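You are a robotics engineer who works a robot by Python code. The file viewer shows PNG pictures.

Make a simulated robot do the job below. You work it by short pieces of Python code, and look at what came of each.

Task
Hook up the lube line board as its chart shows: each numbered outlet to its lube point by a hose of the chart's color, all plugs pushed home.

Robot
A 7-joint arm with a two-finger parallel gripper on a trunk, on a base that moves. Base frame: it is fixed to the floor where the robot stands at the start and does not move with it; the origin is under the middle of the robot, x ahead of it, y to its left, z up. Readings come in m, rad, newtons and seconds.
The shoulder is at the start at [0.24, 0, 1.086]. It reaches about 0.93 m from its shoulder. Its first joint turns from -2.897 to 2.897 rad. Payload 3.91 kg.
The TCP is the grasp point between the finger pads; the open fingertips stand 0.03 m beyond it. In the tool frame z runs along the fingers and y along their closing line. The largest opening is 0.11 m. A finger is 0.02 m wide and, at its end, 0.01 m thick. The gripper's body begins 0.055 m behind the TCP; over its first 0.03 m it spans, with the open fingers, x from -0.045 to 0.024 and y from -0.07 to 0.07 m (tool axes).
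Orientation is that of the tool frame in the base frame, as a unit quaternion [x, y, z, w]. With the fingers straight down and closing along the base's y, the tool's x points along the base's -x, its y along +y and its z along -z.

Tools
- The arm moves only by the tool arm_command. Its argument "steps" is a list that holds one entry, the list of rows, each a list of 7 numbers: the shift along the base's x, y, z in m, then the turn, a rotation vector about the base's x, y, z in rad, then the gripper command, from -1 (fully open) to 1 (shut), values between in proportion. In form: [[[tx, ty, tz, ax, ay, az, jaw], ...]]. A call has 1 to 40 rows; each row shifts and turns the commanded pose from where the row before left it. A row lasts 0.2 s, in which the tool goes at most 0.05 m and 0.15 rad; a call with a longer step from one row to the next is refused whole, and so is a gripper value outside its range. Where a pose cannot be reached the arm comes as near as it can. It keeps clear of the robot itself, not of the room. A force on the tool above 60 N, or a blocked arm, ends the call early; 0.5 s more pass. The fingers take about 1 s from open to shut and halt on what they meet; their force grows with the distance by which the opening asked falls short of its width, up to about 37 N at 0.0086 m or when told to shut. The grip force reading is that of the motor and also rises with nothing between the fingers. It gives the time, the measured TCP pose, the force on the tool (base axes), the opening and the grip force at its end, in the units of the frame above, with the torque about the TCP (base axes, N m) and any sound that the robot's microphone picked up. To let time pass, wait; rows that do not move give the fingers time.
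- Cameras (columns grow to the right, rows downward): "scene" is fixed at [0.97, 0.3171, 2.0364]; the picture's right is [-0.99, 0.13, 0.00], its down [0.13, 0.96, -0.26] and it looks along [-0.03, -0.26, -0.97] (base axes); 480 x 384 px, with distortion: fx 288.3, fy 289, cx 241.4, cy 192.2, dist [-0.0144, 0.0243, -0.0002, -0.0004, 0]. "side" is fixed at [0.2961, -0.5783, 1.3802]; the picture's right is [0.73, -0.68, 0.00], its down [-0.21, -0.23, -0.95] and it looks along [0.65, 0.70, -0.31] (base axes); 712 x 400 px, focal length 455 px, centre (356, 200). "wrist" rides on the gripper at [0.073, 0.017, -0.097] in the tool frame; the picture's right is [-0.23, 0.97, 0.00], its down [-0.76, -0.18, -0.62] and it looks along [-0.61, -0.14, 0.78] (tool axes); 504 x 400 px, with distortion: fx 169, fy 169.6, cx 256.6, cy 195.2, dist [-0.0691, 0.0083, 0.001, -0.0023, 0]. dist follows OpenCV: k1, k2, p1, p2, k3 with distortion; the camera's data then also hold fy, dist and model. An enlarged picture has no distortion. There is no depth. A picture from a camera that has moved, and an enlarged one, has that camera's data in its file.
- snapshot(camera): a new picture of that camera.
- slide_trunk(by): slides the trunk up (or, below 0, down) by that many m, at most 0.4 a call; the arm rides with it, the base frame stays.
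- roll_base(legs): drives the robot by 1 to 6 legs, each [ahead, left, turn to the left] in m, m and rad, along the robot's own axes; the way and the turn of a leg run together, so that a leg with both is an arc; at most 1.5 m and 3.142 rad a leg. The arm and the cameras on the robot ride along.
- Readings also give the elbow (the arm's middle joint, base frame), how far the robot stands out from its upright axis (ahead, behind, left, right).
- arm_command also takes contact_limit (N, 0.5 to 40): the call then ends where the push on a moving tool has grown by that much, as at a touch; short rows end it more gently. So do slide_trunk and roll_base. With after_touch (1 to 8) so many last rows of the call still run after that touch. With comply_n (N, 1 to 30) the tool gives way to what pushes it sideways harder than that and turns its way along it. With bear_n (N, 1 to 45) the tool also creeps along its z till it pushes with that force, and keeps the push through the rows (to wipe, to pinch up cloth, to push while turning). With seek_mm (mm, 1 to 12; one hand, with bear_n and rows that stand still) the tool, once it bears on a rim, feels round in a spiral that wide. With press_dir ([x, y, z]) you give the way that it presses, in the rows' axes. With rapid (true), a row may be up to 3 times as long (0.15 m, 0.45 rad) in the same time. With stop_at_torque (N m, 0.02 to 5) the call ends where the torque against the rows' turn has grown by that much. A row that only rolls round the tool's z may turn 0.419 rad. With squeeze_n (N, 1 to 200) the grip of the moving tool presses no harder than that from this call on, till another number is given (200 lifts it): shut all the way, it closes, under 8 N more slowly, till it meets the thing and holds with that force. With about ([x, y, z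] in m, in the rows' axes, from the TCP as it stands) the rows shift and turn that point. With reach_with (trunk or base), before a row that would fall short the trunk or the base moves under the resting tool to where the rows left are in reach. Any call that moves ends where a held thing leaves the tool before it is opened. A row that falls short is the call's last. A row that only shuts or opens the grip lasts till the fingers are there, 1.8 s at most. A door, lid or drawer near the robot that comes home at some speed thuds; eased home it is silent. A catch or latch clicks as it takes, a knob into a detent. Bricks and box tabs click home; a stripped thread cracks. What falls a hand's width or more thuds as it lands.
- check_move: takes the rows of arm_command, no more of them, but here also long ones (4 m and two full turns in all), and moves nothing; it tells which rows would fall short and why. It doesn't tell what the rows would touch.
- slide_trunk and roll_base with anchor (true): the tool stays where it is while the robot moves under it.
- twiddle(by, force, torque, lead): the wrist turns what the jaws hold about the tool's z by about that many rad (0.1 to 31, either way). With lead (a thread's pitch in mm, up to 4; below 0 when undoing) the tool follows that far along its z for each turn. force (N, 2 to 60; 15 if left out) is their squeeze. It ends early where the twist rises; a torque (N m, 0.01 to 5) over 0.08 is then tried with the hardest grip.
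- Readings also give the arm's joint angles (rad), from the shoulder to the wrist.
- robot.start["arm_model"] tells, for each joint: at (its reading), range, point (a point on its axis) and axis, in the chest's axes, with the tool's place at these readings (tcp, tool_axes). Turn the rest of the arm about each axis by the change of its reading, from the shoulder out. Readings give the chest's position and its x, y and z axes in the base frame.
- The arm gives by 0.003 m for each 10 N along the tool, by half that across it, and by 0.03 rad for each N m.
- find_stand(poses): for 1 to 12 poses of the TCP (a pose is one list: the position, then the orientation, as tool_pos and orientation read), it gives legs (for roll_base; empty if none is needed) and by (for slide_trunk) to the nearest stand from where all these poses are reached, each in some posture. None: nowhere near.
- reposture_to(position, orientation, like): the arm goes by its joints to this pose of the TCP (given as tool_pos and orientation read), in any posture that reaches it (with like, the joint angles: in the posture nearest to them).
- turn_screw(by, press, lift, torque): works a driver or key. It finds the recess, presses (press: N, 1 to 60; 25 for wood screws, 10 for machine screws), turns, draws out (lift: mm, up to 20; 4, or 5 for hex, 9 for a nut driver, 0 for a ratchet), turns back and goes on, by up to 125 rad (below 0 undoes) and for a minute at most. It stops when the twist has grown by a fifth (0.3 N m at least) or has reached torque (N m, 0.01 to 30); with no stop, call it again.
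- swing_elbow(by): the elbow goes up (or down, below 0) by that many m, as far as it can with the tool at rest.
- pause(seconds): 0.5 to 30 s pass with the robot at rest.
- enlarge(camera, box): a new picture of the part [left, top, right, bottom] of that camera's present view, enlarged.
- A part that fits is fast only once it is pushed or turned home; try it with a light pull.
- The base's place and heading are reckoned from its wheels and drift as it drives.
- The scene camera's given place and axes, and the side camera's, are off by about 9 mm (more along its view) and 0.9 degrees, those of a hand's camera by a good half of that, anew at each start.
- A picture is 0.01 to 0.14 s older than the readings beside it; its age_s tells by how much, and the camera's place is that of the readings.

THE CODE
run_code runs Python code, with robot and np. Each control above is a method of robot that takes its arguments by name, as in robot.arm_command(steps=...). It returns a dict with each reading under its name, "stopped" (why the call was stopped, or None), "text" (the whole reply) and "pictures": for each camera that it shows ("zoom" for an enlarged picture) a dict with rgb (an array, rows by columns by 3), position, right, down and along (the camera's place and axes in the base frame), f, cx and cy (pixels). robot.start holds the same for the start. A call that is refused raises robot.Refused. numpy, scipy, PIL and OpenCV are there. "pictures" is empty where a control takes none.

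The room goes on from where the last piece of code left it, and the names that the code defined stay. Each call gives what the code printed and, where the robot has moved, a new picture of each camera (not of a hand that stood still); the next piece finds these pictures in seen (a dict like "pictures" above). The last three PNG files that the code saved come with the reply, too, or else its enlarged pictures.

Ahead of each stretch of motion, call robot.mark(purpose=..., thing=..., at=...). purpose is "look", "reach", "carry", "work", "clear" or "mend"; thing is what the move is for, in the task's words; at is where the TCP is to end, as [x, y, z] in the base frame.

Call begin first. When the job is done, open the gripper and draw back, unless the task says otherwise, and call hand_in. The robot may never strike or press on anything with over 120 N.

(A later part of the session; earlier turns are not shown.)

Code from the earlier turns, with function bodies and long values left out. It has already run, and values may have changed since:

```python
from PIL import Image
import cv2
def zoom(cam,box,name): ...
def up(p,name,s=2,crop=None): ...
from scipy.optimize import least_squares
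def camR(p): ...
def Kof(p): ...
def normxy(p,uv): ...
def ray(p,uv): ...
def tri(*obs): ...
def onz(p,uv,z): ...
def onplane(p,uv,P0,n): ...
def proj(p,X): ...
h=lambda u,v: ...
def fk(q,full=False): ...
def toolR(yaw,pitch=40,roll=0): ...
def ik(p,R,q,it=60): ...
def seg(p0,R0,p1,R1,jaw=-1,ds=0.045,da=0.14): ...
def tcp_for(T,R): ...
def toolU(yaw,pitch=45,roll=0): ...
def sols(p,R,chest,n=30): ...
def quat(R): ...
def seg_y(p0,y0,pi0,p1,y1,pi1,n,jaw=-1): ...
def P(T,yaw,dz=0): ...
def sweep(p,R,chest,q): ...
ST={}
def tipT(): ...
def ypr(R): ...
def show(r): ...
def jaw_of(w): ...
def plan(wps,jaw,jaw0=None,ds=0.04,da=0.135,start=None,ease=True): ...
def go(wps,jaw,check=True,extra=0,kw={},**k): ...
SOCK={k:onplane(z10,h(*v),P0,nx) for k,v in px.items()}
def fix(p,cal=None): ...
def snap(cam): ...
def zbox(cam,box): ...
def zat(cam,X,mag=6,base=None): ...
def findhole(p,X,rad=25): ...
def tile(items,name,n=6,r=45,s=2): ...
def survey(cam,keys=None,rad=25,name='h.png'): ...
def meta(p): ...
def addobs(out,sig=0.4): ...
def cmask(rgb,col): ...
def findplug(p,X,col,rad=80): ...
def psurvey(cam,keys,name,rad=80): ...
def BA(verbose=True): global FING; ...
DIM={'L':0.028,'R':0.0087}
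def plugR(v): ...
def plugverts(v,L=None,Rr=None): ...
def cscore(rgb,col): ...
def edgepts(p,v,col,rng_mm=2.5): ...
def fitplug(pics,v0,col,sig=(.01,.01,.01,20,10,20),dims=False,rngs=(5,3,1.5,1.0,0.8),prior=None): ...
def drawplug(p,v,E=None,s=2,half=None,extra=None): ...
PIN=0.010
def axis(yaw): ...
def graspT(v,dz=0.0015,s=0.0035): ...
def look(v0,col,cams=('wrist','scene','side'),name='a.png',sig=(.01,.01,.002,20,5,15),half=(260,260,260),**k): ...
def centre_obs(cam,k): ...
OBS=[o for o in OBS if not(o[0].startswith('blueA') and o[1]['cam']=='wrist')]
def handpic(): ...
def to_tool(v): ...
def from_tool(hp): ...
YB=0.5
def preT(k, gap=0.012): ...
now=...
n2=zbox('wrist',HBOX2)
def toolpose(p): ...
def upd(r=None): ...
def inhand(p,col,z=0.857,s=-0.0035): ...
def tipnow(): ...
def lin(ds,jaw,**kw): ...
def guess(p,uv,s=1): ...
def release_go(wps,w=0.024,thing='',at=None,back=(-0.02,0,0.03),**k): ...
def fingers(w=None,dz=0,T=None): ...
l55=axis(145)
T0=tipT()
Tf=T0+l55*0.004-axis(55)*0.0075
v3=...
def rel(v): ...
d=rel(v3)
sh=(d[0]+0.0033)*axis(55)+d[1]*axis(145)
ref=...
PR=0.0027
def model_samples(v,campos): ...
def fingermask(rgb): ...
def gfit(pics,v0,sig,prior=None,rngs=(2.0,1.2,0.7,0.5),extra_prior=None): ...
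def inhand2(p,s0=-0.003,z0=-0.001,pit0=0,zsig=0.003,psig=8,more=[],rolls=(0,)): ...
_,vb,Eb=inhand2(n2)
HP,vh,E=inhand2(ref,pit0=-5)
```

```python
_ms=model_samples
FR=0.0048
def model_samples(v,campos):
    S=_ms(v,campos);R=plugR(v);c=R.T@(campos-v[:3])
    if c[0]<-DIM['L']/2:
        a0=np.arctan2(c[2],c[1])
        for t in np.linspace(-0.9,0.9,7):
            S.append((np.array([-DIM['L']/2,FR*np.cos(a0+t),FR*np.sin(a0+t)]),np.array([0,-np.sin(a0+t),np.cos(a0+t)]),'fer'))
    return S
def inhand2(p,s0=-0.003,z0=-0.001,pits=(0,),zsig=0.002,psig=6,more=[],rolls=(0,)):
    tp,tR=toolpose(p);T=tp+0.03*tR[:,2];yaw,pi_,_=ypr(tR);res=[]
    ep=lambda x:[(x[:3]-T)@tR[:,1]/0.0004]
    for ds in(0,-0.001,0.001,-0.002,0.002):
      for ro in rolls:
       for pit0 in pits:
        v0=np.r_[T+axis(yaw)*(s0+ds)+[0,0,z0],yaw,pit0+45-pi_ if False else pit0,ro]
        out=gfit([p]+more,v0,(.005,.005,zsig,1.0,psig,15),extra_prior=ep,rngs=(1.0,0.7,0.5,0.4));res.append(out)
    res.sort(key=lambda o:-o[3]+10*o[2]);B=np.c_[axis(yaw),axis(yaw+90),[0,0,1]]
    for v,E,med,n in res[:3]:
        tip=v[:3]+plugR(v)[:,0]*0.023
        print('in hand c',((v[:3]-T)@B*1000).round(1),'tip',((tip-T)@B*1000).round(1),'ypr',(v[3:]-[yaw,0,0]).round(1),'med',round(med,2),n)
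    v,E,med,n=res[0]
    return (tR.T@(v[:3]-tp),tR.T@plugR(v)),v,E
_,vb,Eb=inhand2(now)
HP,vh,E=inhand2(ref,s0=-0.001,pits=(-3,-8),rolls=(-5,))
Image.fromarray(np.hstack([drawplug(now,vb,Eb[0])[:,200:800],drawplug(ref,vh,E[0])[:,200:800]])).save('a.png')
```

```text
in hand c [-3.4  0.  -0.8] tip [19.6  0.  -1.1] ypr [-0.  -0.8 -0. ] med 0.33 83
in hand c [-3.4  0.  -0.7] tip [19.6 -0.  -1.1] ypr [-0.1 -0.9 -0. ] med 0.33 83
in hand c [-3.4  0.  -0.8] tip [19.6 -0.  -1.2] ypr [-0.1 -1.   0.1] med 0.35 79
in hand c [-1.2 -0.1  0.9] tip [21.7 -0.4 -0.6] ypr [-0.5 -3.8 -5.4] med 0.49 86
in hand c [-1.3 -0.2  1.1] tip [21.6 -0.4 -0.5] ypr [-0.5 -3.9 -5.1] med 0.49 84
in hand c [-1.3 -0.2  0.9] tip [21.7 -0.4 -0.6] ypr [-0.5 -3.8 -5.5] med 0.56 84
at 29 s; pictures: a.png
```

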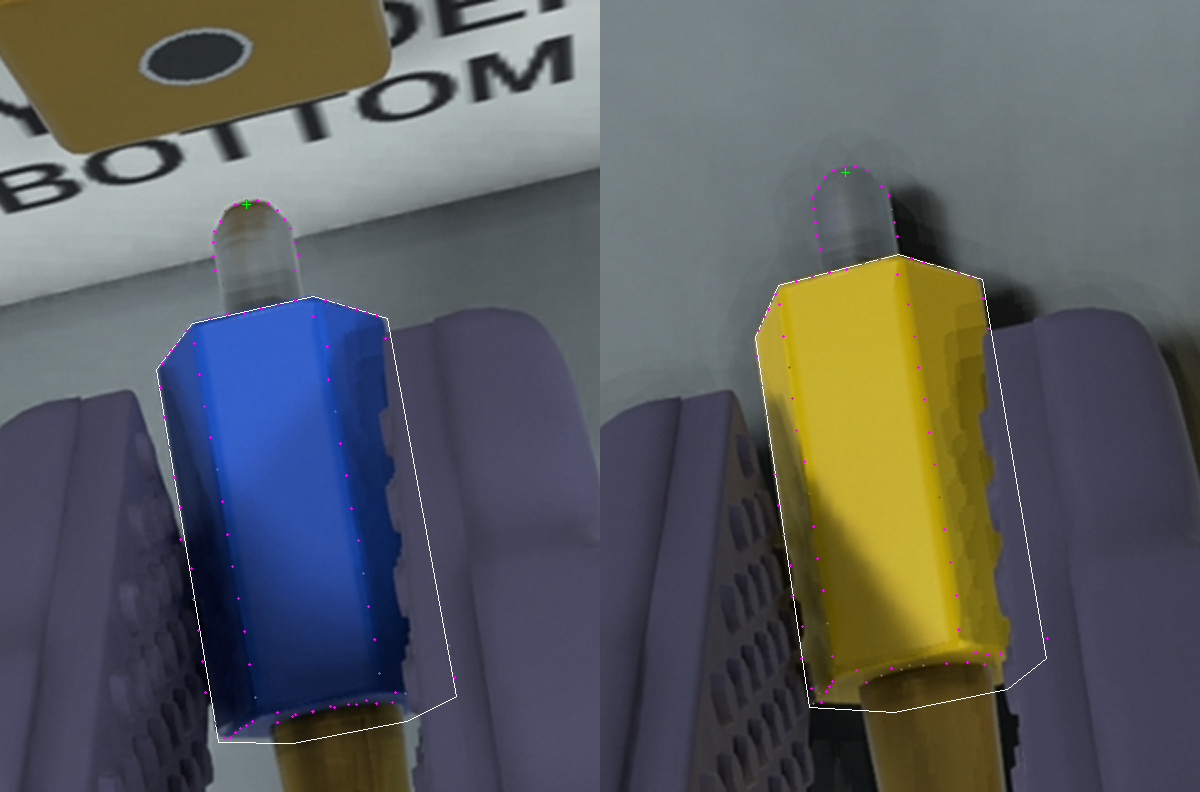

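```python
def insert_pose(k,gap=0.010,roll=0):
    ax=toolU(0)@HP[1][:,0];dyaw=np.degrees(np.arctan2(ax[1],ax[0]));dp=np.degrees(np.arcsin(ax[2]))
    yaw,pit=YB-dyaw,45-dp;R=toolU(yaw,pit,roll);tip=HP[0]+HP[1][:,0]*(DIM['L']/2+PIN)
    return SOCK[k]-axis(YB)*gap-R@tip+0.03*R[:,2],yaw,pit,roll
NAME={'LS':'LEFT SUCTION FLUSH','LCT':'LEFT CYLINDER TOP','LPT':'LEFT PACKING TOP','LCB':'LEFT CYLINDER BOTTOM','LPB':'LEFT PACKING BOTTOM','RPT':'RIGHT PACKING TOP','RCT':'RIGHT CYLINDER TOP','RPB':'RIGHT PACKING BOTTOM','RS':'RIGHT SUCTION FLUSH','RCB':'RIGHT CYLINDER BOTTOM'}
def nm(k): return NAME.get(k,'outlet '+k)
def aim(k,draw=True):
    global HP
    p=zbox('wrist',[212,122,300,192]);b=findhole(p,SOCK[k],30);tip=tipnow()
    if b: X=onz(fix(p),b[1],SOCK[k][2]);OBS.append((k,meta(p),b[1],0.6))
    else: X=SOCK[k];print('hole not found')
    vv=from_tool(HP);print('hole-tip mm',((X-tip)*1000).round(1),'by map',((SOCK[k]-tip)*1000).round(1),'plug ypr',vv[3:].round(1))
    if draw:
        A=drawplug(p,vv,extra=[X])[:,150:850];B=drawplug(zat('side',tip),vv,extra=[SOCK[k]],s=3,half=260)
        B=cv2.copyMakeBorder(B,0,A.shape[0]-B.shape[0],0,0,0);Image.fromarray(np.hstack([A,B])).save('aim.png')
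    return X-tip
def carry(k,via,col,roll=0,**kw):
    ip=insert_pose(k,roll=roll)
    robot.mark(purpose='carry',thing=col+' hose plug to '+nm(k),at=list(tcp_for(ip[0],toolU(*ip[1:]))))
    kw.setdefault('ds',0.03);kw.setdefault('da',0.11)
    r=go(via+[ip],1.0,**kw)
    return aim(k) if r else None
HP=(HP[0]+ST['R'].T@np.array([0.0001,0.0001,-0.0006]),HP[1])
d=carry('9',[(tipT()+[0.002,0.006,0.03],52,46),(np.array([0.925,0.155,0.912]),15,48)],'yellow')
```

```text
t 31.0 stop None | T [0.9469 0.1672 0.9131] ypr [ 1.  48.4  0.2] F [-0.3, -2.1, 0.3] M [-0.04, 0.01, 0.07] w 0.0146 gf 37.2
   q [-1.168, 1.89, 1.822, 2.039, 2.274, 0.773, -1.33] elbow [0.5057, 0.3821, 1.1912] chest [0.2415, 0.076, 1.0846] []
hole-tip mm [11.1  3.6 -0.9] by map [11.2  1.9 -0.9] plug ypr [ 0.5 -0.1 -5.2]
at 31 s; pictures: scene, wrist, side, aim.png
```

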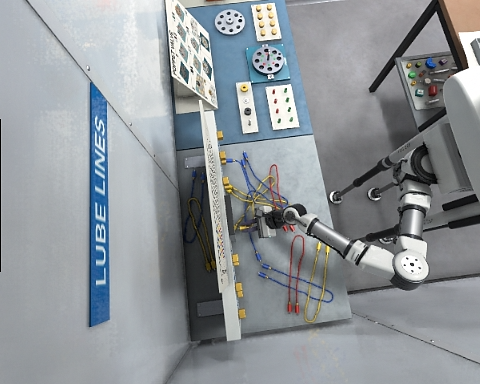

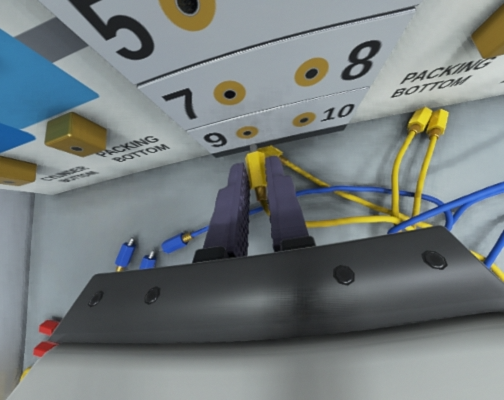

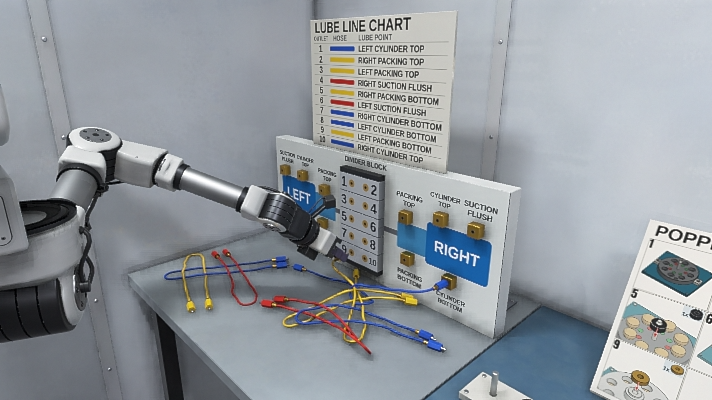

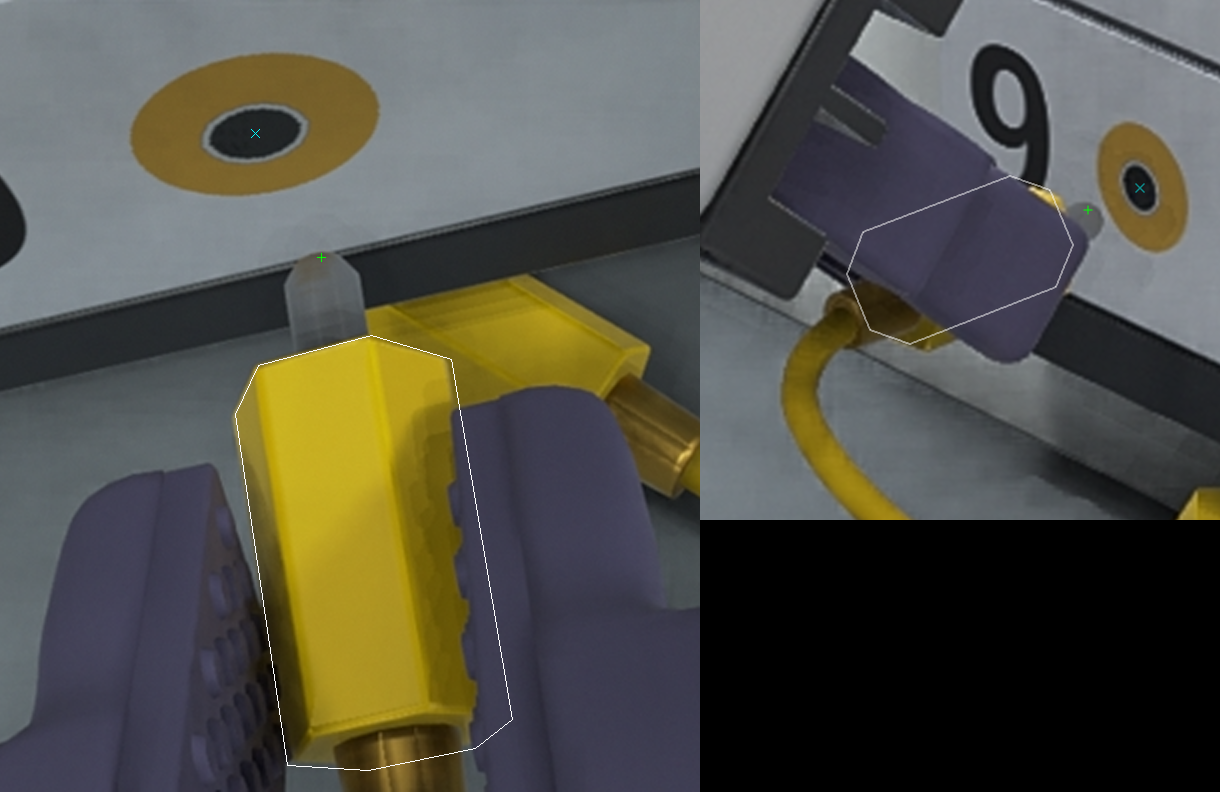

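```python
ov=zat('scene',np.array([0.85,0.03,0.86]),3.2);up(ov,'a.png',2.2)
sv=zat('side',np.array([0.85,0.0,0.87]),3.2);up(sv,'b.png',2)
```

```text
at 31 s; pictures: a.png, b.png
```

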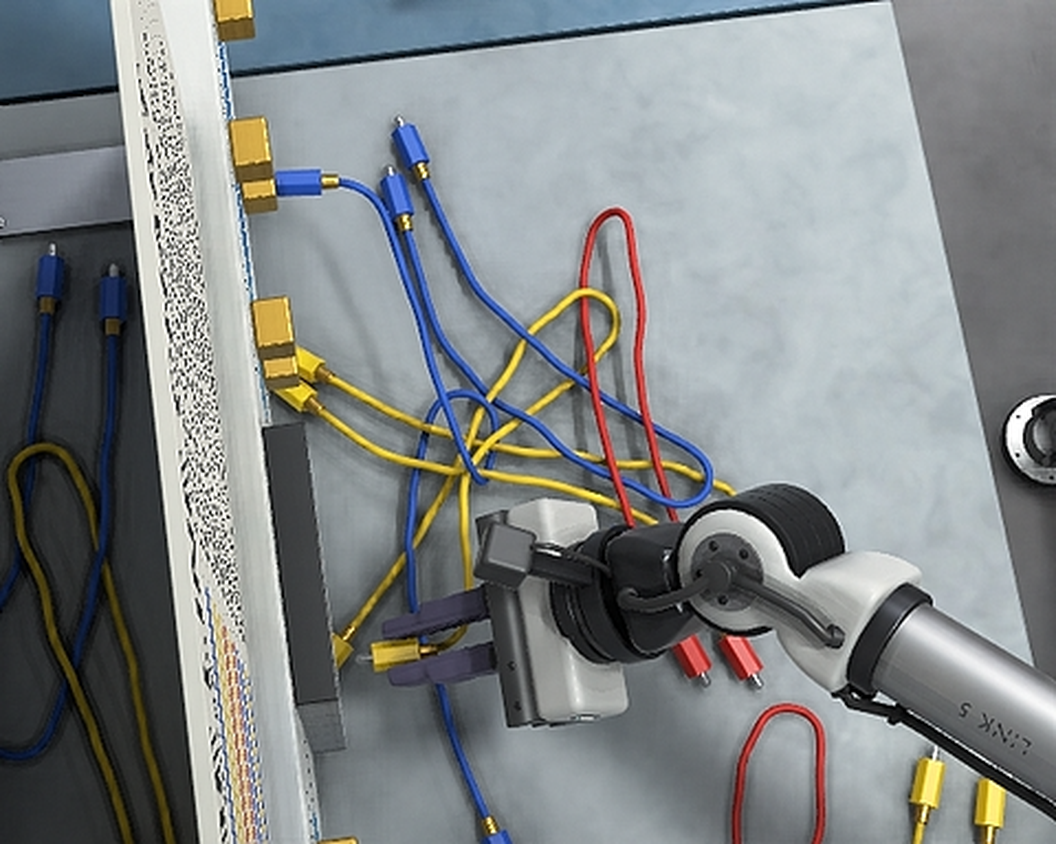

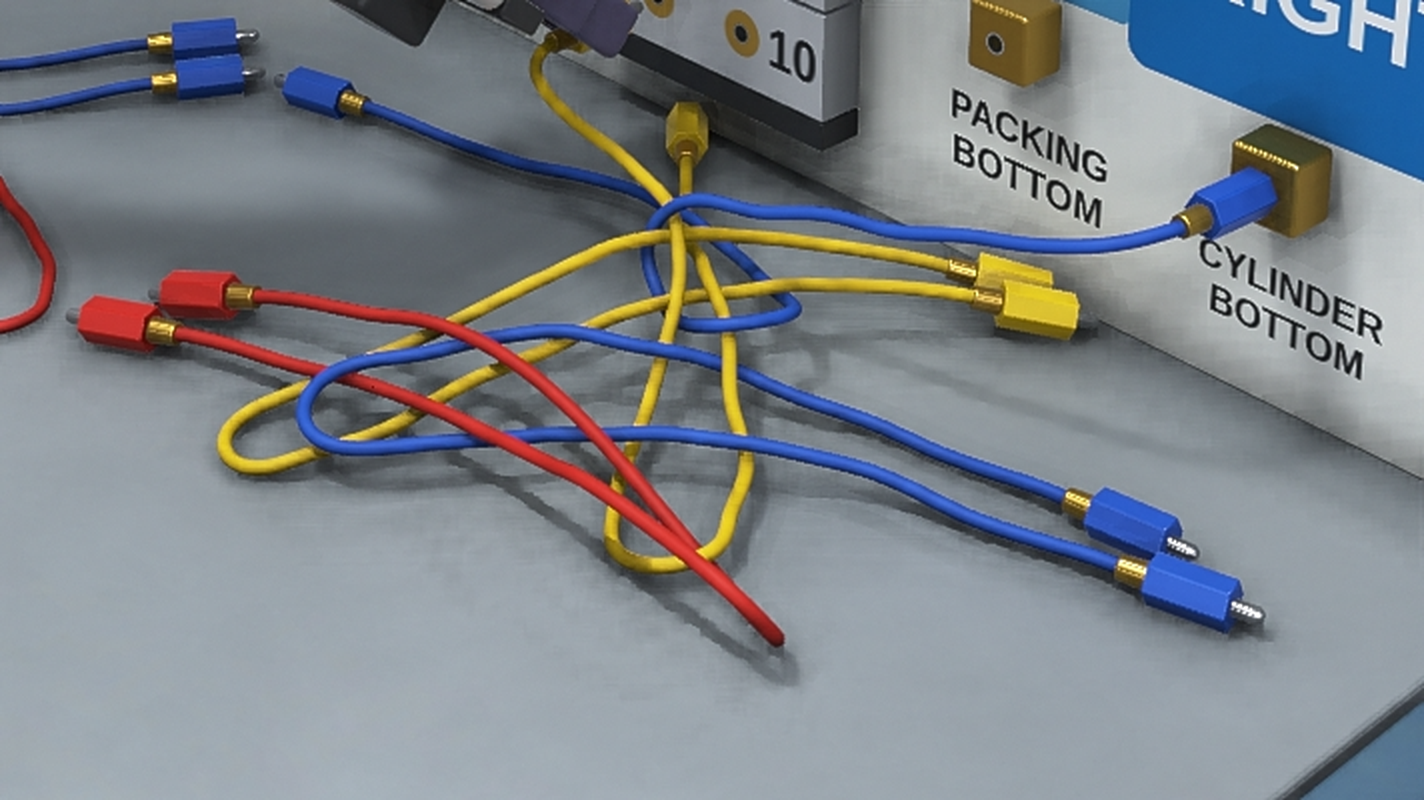

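```python
tg=np.array([0.775,0.235,0.905])
robot.mark(purpose='mend',thing='draw the heap of hoses back from the board',at=list(tcp_for(tg,toolU(60,48))))
r=go([(np.array([0.90,0.172,0.91]),15,48),(np.array([0.84,0.185,0.905]),45,48)],1.0,ds=0.025,da=0.11)
if r and np.linalg.norm(r['contact_force'])<6:
    r=go([(tg,62,48)],1.0,ds=0.02,kw=dict(contact_limit=7))
ov=zat('scene',np.array([0.85,0.08,0.86]),3.0);up(ov,'a.png',2.2)
sv=zat('side',np.array([0.83,0.03,0.87]),3.0);up(sv,'b.png',2)
```

```text
t 32.9 stop None | T [0.8405 0.1847 0.9056] ypr [45.1 48.  -0.1] F [0.7, -0.7, 0.2] M [-0.03, -0.05, 0.05] w 0.0146 gf 36.9
   q [-1.038, 1.862, 1.78, 2.248, 2.231, 1.6, -2.07] elbow [0.5475, 0.3581, 1.179] chest [0.2425, 0.0763, 1.0844] []
t 36.4 stop None | T [0.7757 0.2361 0.9053] ypr [61.9 48.2  0. ] F [0.9, -3.0, -0.4] M [-0.08, -0.05, 0.04] w 0.0146 gf 37.0
   q [-1.134, 1.859, 1.766, 2.323, 2.136, 1.778, -2.267] elbow [0.517, 0.3743, 1.1806] chest [0.2425, 0.0762, 1.0844] []
at 37 s; pictures: scene, wrist, side, a.png, b.png
```

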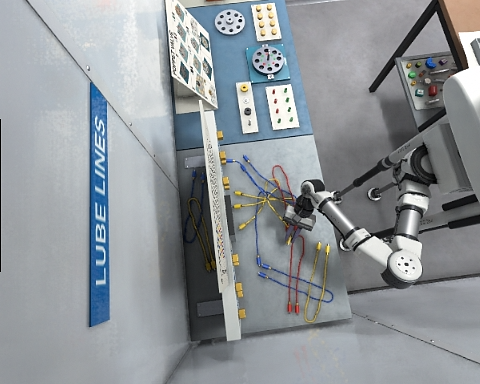

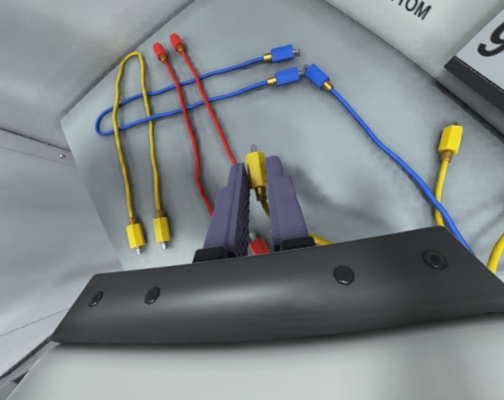

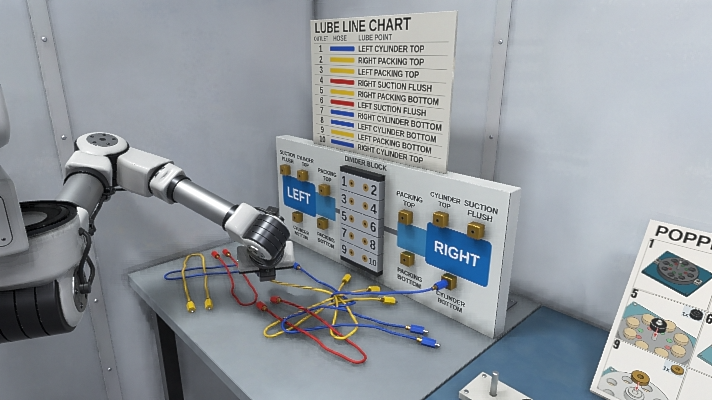

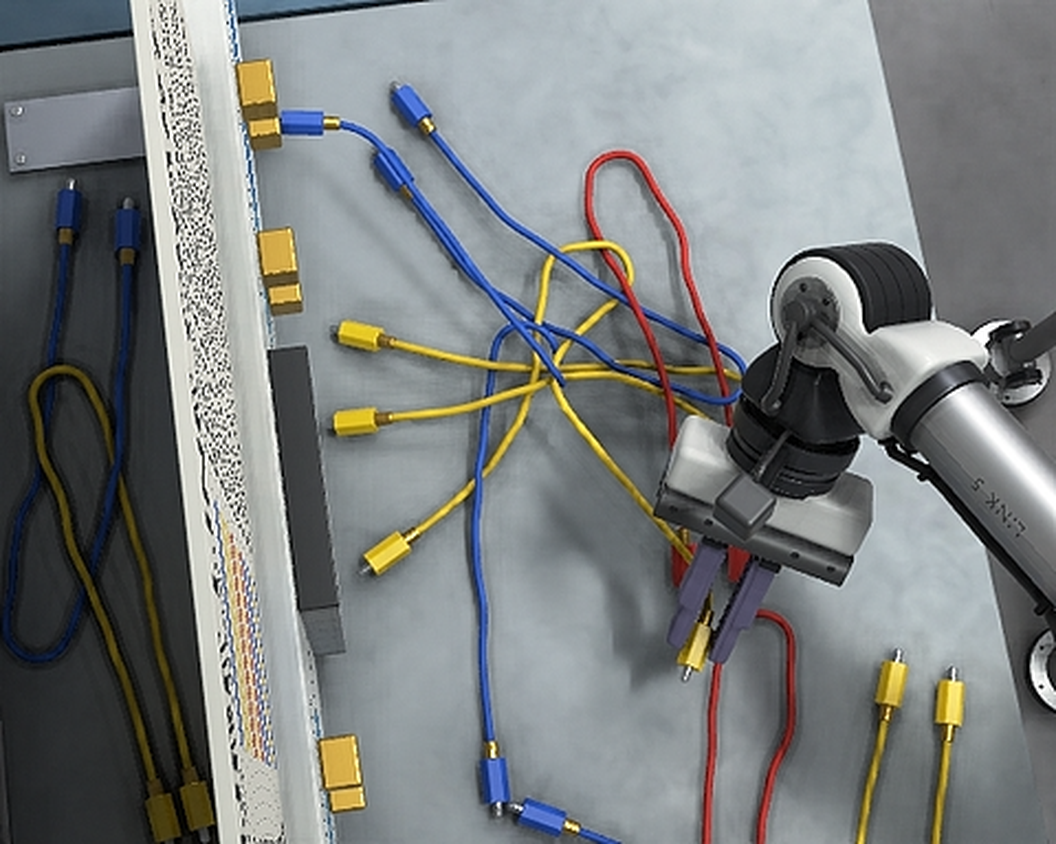

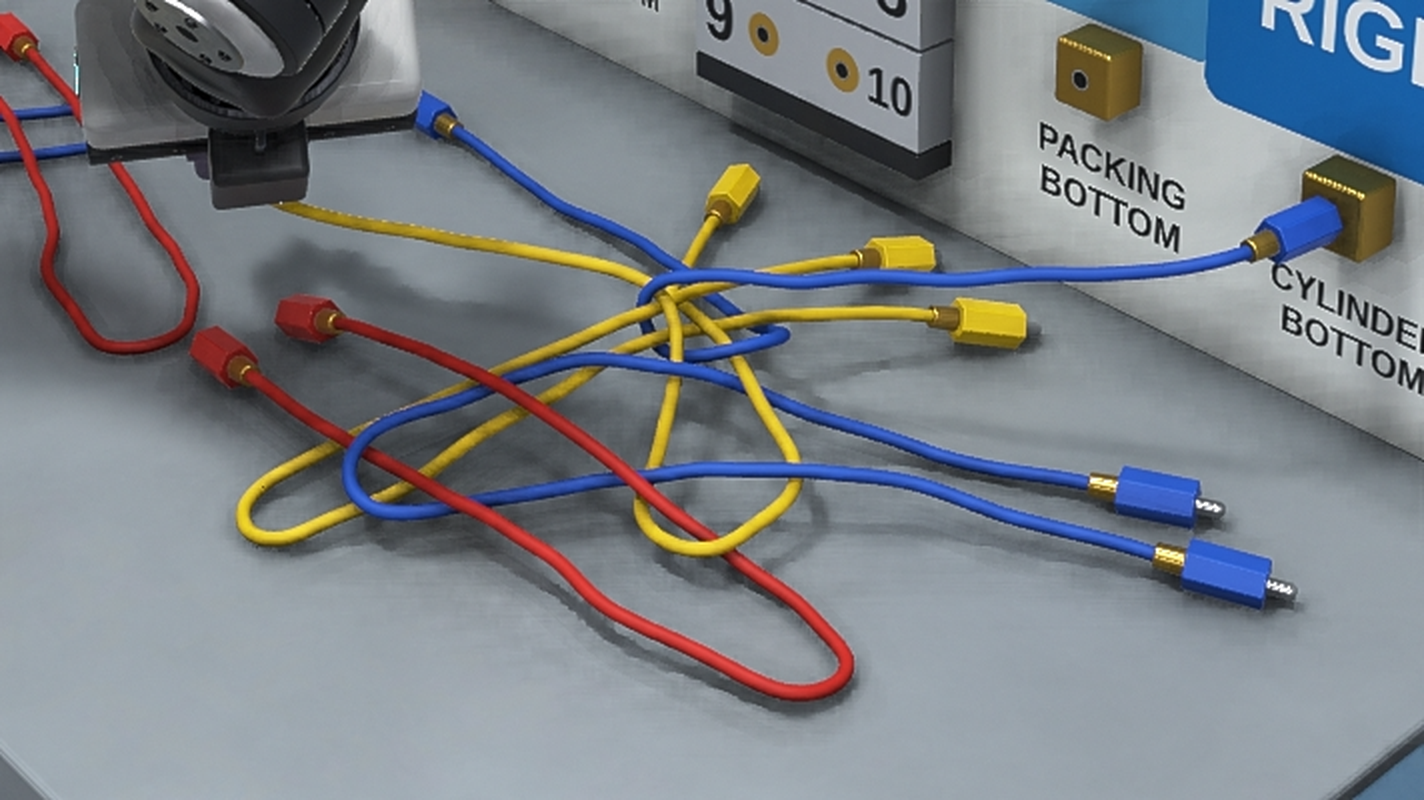

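```python
tg=np.array([0.675,0.295,0.91])
robot.mark(purpose='work',thing='draw the yellow hose out of the heap',at=list(tcp_for(tg,toolU(55,48))))
r=go([(tg,55,48)],1.0,ds=0.02,kw=dict(contact_limit=7))
ov=zat('scene',np.array([0.82,0.12,0.86]),2.7);up(ov,'a.png',2.2)
sv=zat('side',np.array([0.80,0.08,0.87]),2.8);up(sv,'b.png',2)
```

```text
NOT RUN: would fall short: row 5, 6 (row 5: joint 4 at its end (1 is at the shoulder); short by 0.023 m and 0.017 rad; the last pose is in reach with the trunk moved by -0.15 m; with reach_with the robot looks for a place from which the rows are in reach)
at 37 s; pictures: scene, wrist, side, a.png, b.png
```

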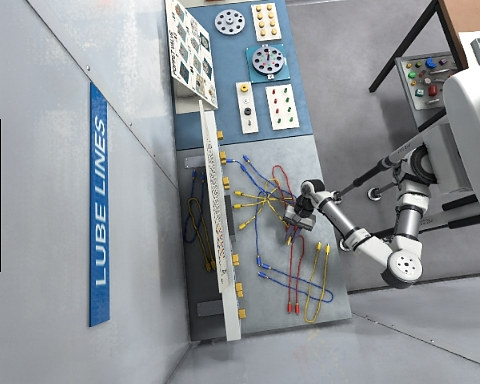

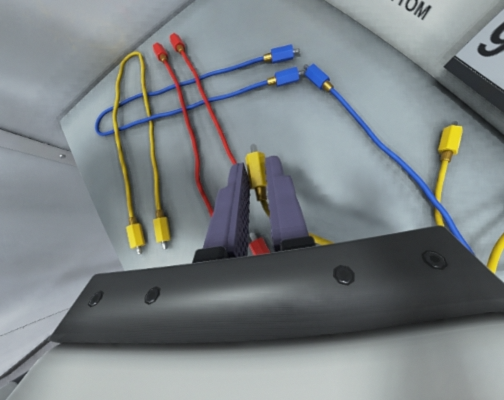

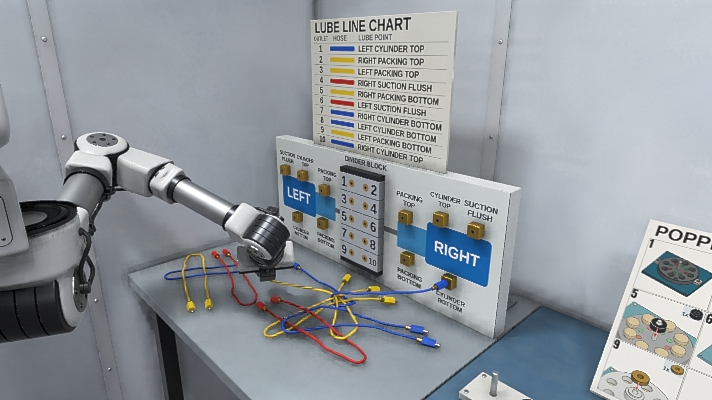

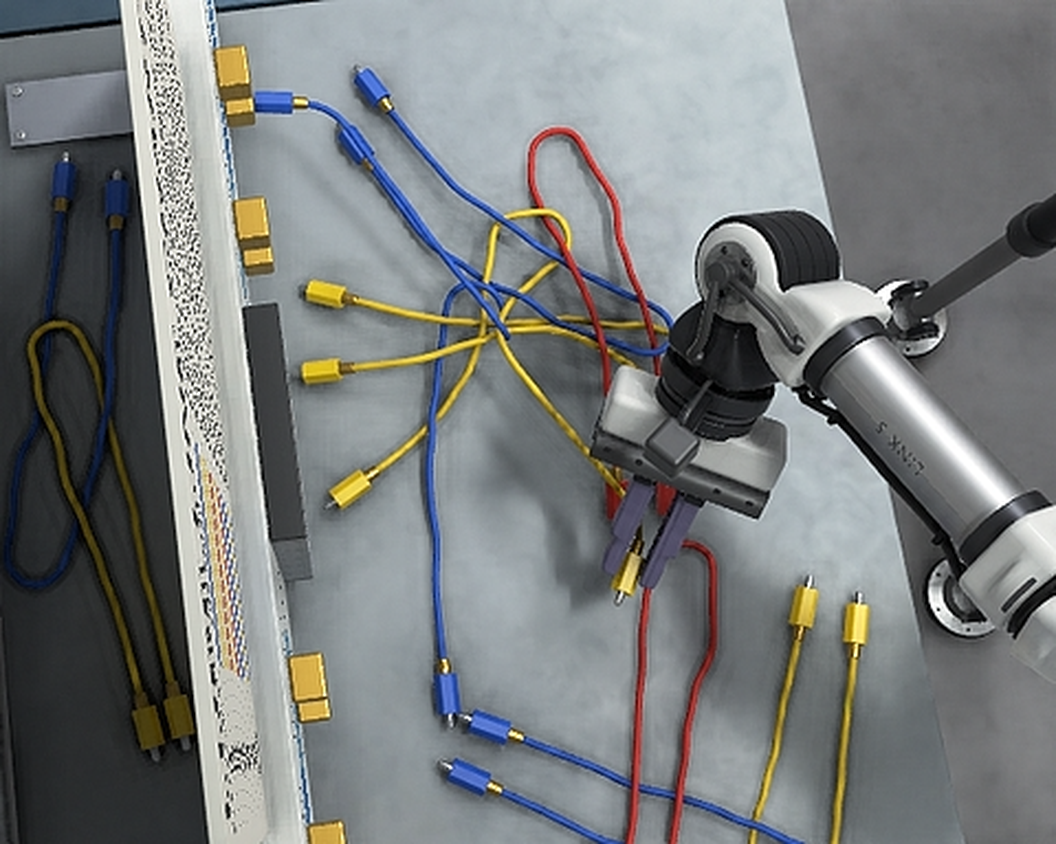

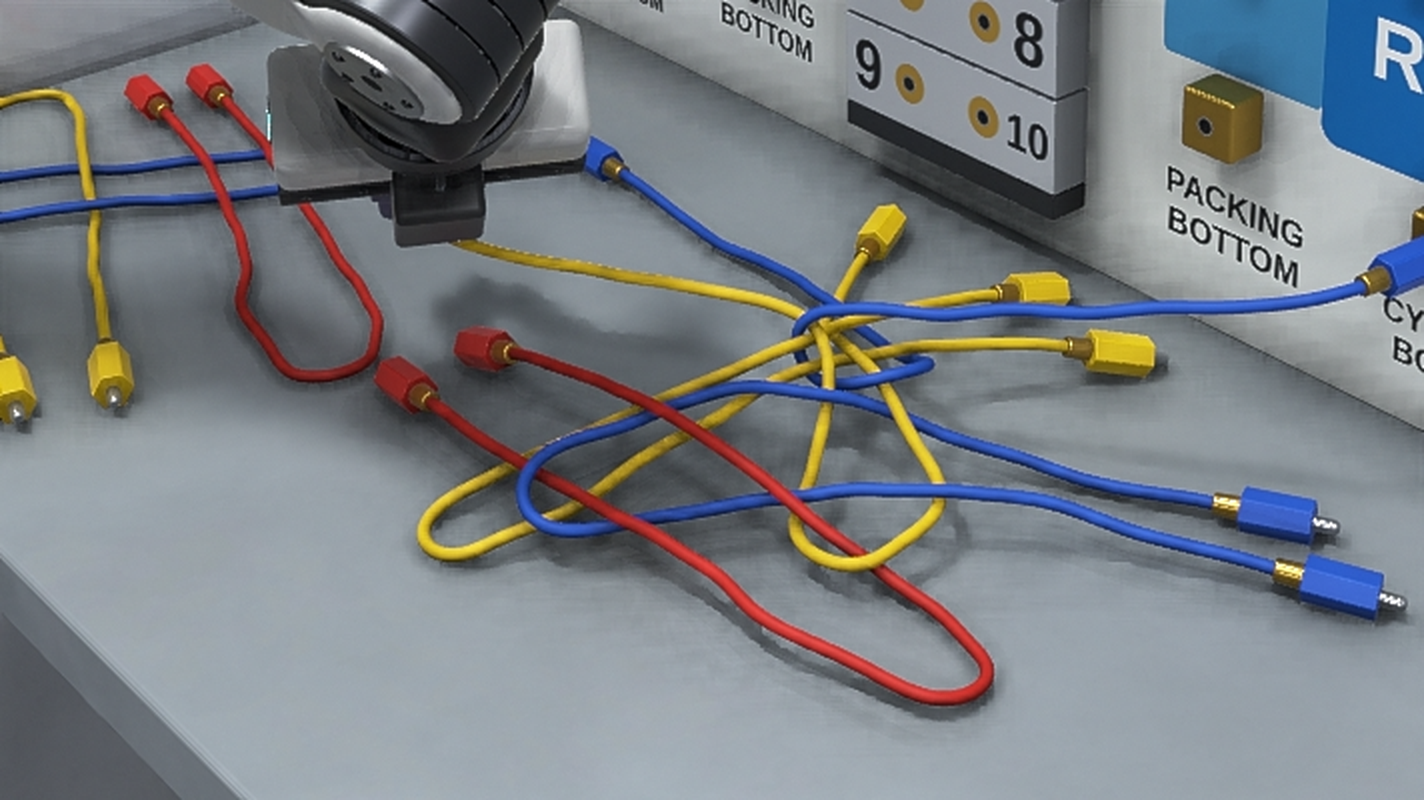

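```python
for tg,yw,pi_ in (((0.685,0.305,0.91),75,45),((0.70,0.315,0.91),75,46),((0.70,0.315,0.91),65,45)):
    c=robot.check_move(steps=[plan([(np.array(tg),yw,pi_)],1.0,ds=0.02)]);print(tg,yw,c['text'][:150])
    if 'every row' in c['text']:break
tg=np.array(tg)
robot.mark(purpose='work',thing='draw the yellow hose out of the heap',at=list(tcp_for(tg,toolU(yw,pi_))))
r=go([(tg,yw,pi_)],1.0,ds=0.02,kw=dict(contact_limit=7))
ov=zat('scene',np.array([0.82,0.12,0.86]),2.7);up(ov,'a.png',2.2)
sv=zat('side',np.array([0.80,0.08,0.87]),2.8);up(sv,'b.png',2)
```

```text
(0.685, 0.305, 0.91) 75 every row is in reach
t 41.5 stop None | T [0.6839 0.3049 0.9079] ypr [74.7 45.1 -0.2] F [3.4, -3.4, -1.5] M [-0.11, -0.11, 0.01] w 0.0146 gf 37.0
   q [-1.424, 1.88, 1.719, 2.466, 2.056, 1.789, -2.339] elbow [0.4289, 0.4132, 1.1875] chest [0.2439, 0.0776, 1.0848] []
at 42 s; pictures: scene, wrist, side, a.png, b.png
```

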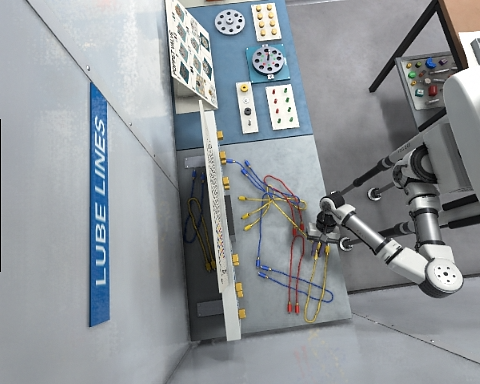

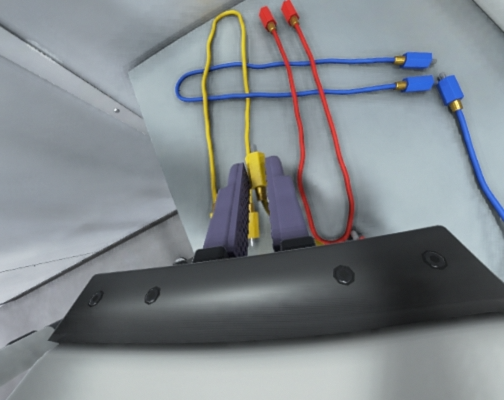

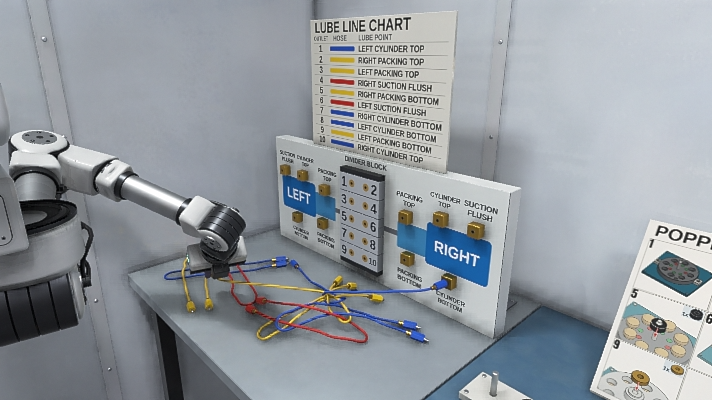

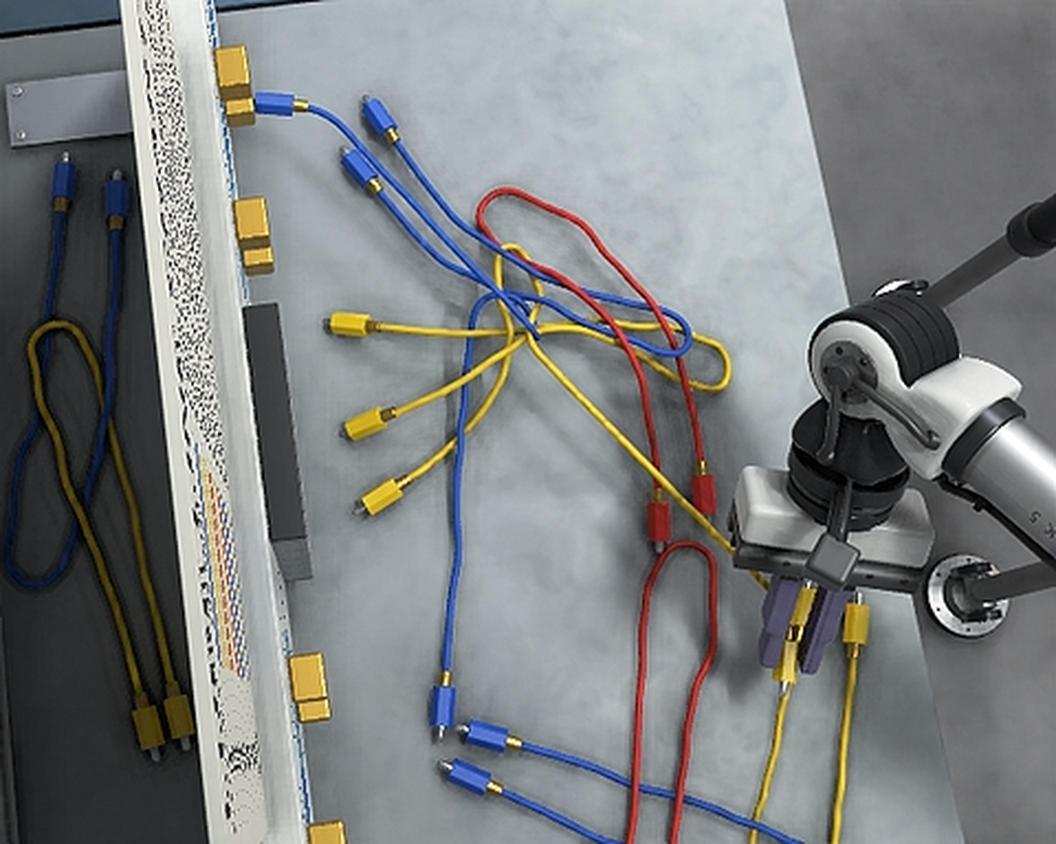

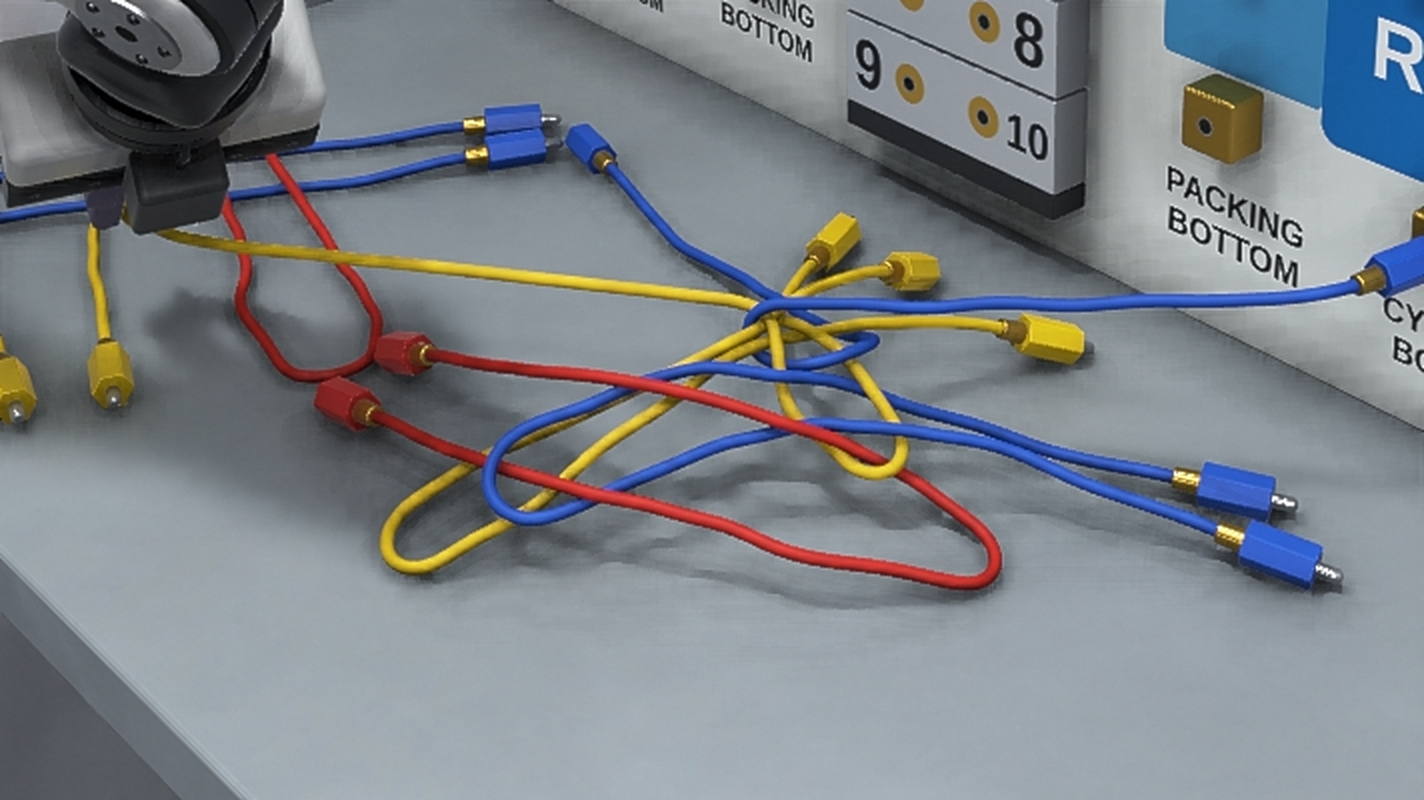

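```python
p=handpic();HPold=HP
hp,vh,E=inhand2(p,s0=-0.001,pits=(0,-5),rolls=(-5,))
print('old',HP[0],'new',hp[0])
HP=hp
d=carry('LPB',[(np.array([0.80,0.305,0.935]),40,47),(np.array([0.91,0.293,0.951]),5,48)],'yellow')
```

```text
in hand c [-1.2  0.   0.4] tip [21.7 -0.  -0.9] ypr [-0.2 -3.2 -4.6] med 0.55 86
in hand c [-1.3  0.   0.5] tip [21.7 -0.1 -0.8] ypr [-0.2 -3.3 -4.6] med 0.58 84
in hand c [-1.3  0.   0.5] tip [21.7 -0.1 -0.8] ypr [-0.2 -3.2 -4.6] med 0.6 84
old [-0.0006  0.0002  0.029 ] new [-0.0006 -0.      0.0288]
t 44.7 stop None | T [0.9495 0.2913 0.9537] ypr [ 1.1 47.9  0.1] F [0.4, -0.9, 1.1] M [-0.03, 0.01, 0.0] w 0.0145 gf 36.6
   q [-1.384, 1.826, 1.691, 1.88, 1.927, 0.688, -0.787] elbow [0.4402, 0.4145, 1.1728] chest [0.2437, 0.0762, 1.0857] []
hole-tip mm [ 7.6  0.3 -2.6] by map [ 7.5 -0.6 -2.6] plug ypr [ 0.9 -0.4 -4.4]
at 45 s; pictures: scene, wrist, side, aim.png
```

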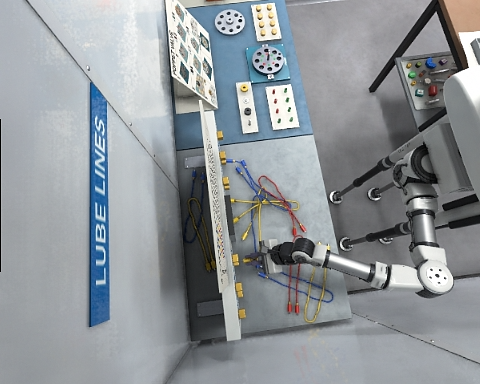

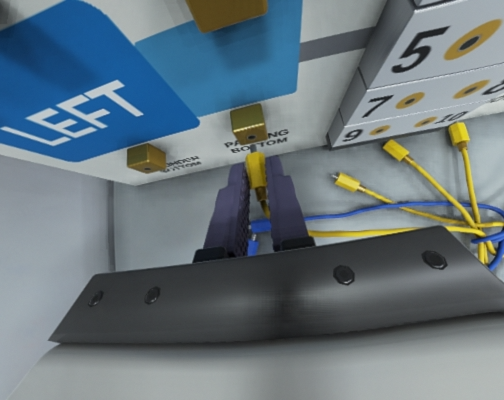

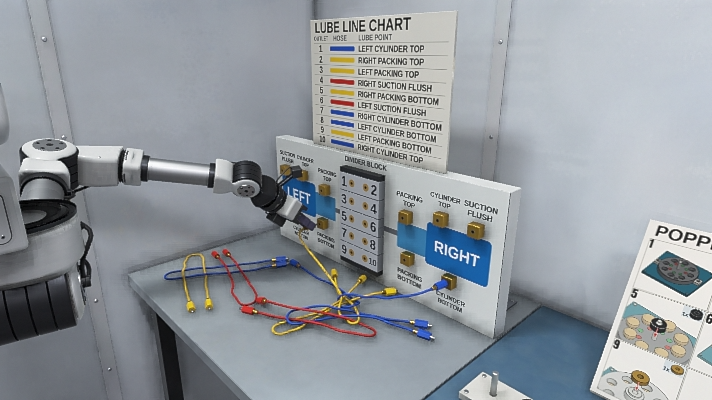

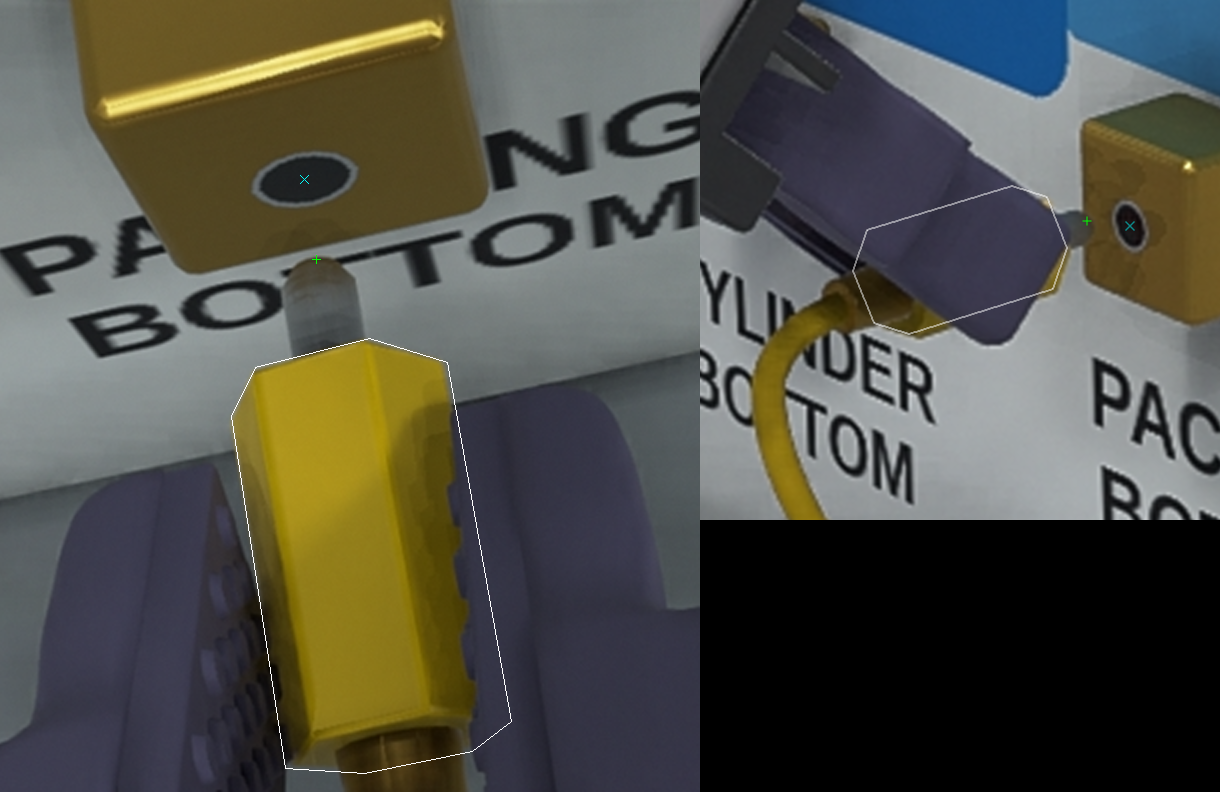

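```python
DONE=['RCB']
def push(k,d,col):
    a=axis(YB);start=tipT()
    robot.mark(purpose='work',thing='push %s hose plug home in %s'%(col,nm(k)),at=list(ST['p']+d+a*PIN))
    gap=d@a;depth=lambda:(tipT()-start)@a-gap
    r=lin([d-a*min(0.004,gap*0.6),a*min(0.004,gap*0.6),a*0.0025,a*0.002],1.0,contact_limit=8)
    print('   depth',round(depth()*1000,1))
    if depth()<0.002: print('NOT IN');aim(k);return False
    rem=PIN-depth()+0.0045
    r=lin([a*rem*0.3,a*rem*0.3,a*rem*0.2,a*rem*0.2],1.0,contact_limit=20)
    snapd='snap' in r['text'] or 'click' in r['text'];d1=depth();print('   depth',round(d1*1000,1),'snap',snapd)
    if not snapd: aim(k);return False
    back=(max(0,-r['contact_force'][0])+4.0)/2700
    r=lin([-a*back*0.6,-a*back*0.4,a*0,a*0],1.0)
    print('   pull',r['contact_force'][0],'depth',round(depth()*1000,1))
    Image.fromarray(drawplug(handpic(),from_tool(HP),s=1)).save('in.png')
    if depth()>0.008: DONE.append(k)
    return True
def over(c=(0.84,0.12,0.86),m=2.7,side=True,cs=None):
    global ov,sv
    ov=zat('scene',np.array(c),m);up(ov,'a.png',2.2)
    if side: sv=zat('side',np.array(cs or c),2.8);up(sv,'b.png',2)
push('LPB',d,'yellow');over()
```

```text
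t 45.8 stop None | T [0.9588 0.291  0.9505] ypr [ 1.1 47.9  0. ] F [-3.5, -1.2, 1.9] M [-0.05, 0.03, 0.02] w 0.0145 gf 36.9
   q [-1.356, 1.813, 1.7, 1.847, 1.927, 0.686, -0.778] elbow [0.4497, 0.4155, 1.168] chest [0.2433, 0.0761, 1.0858] []
   depth 1.7
NOT IN
hole-tip mm [-3.3  0.1  0.6] by map [-1.9 -0.3  0.6] plug ypr [ 0.9 -0.4 -4.4]
at 46 s; pictures: scene, wrist, side, aim.png, a.png, b.png
```

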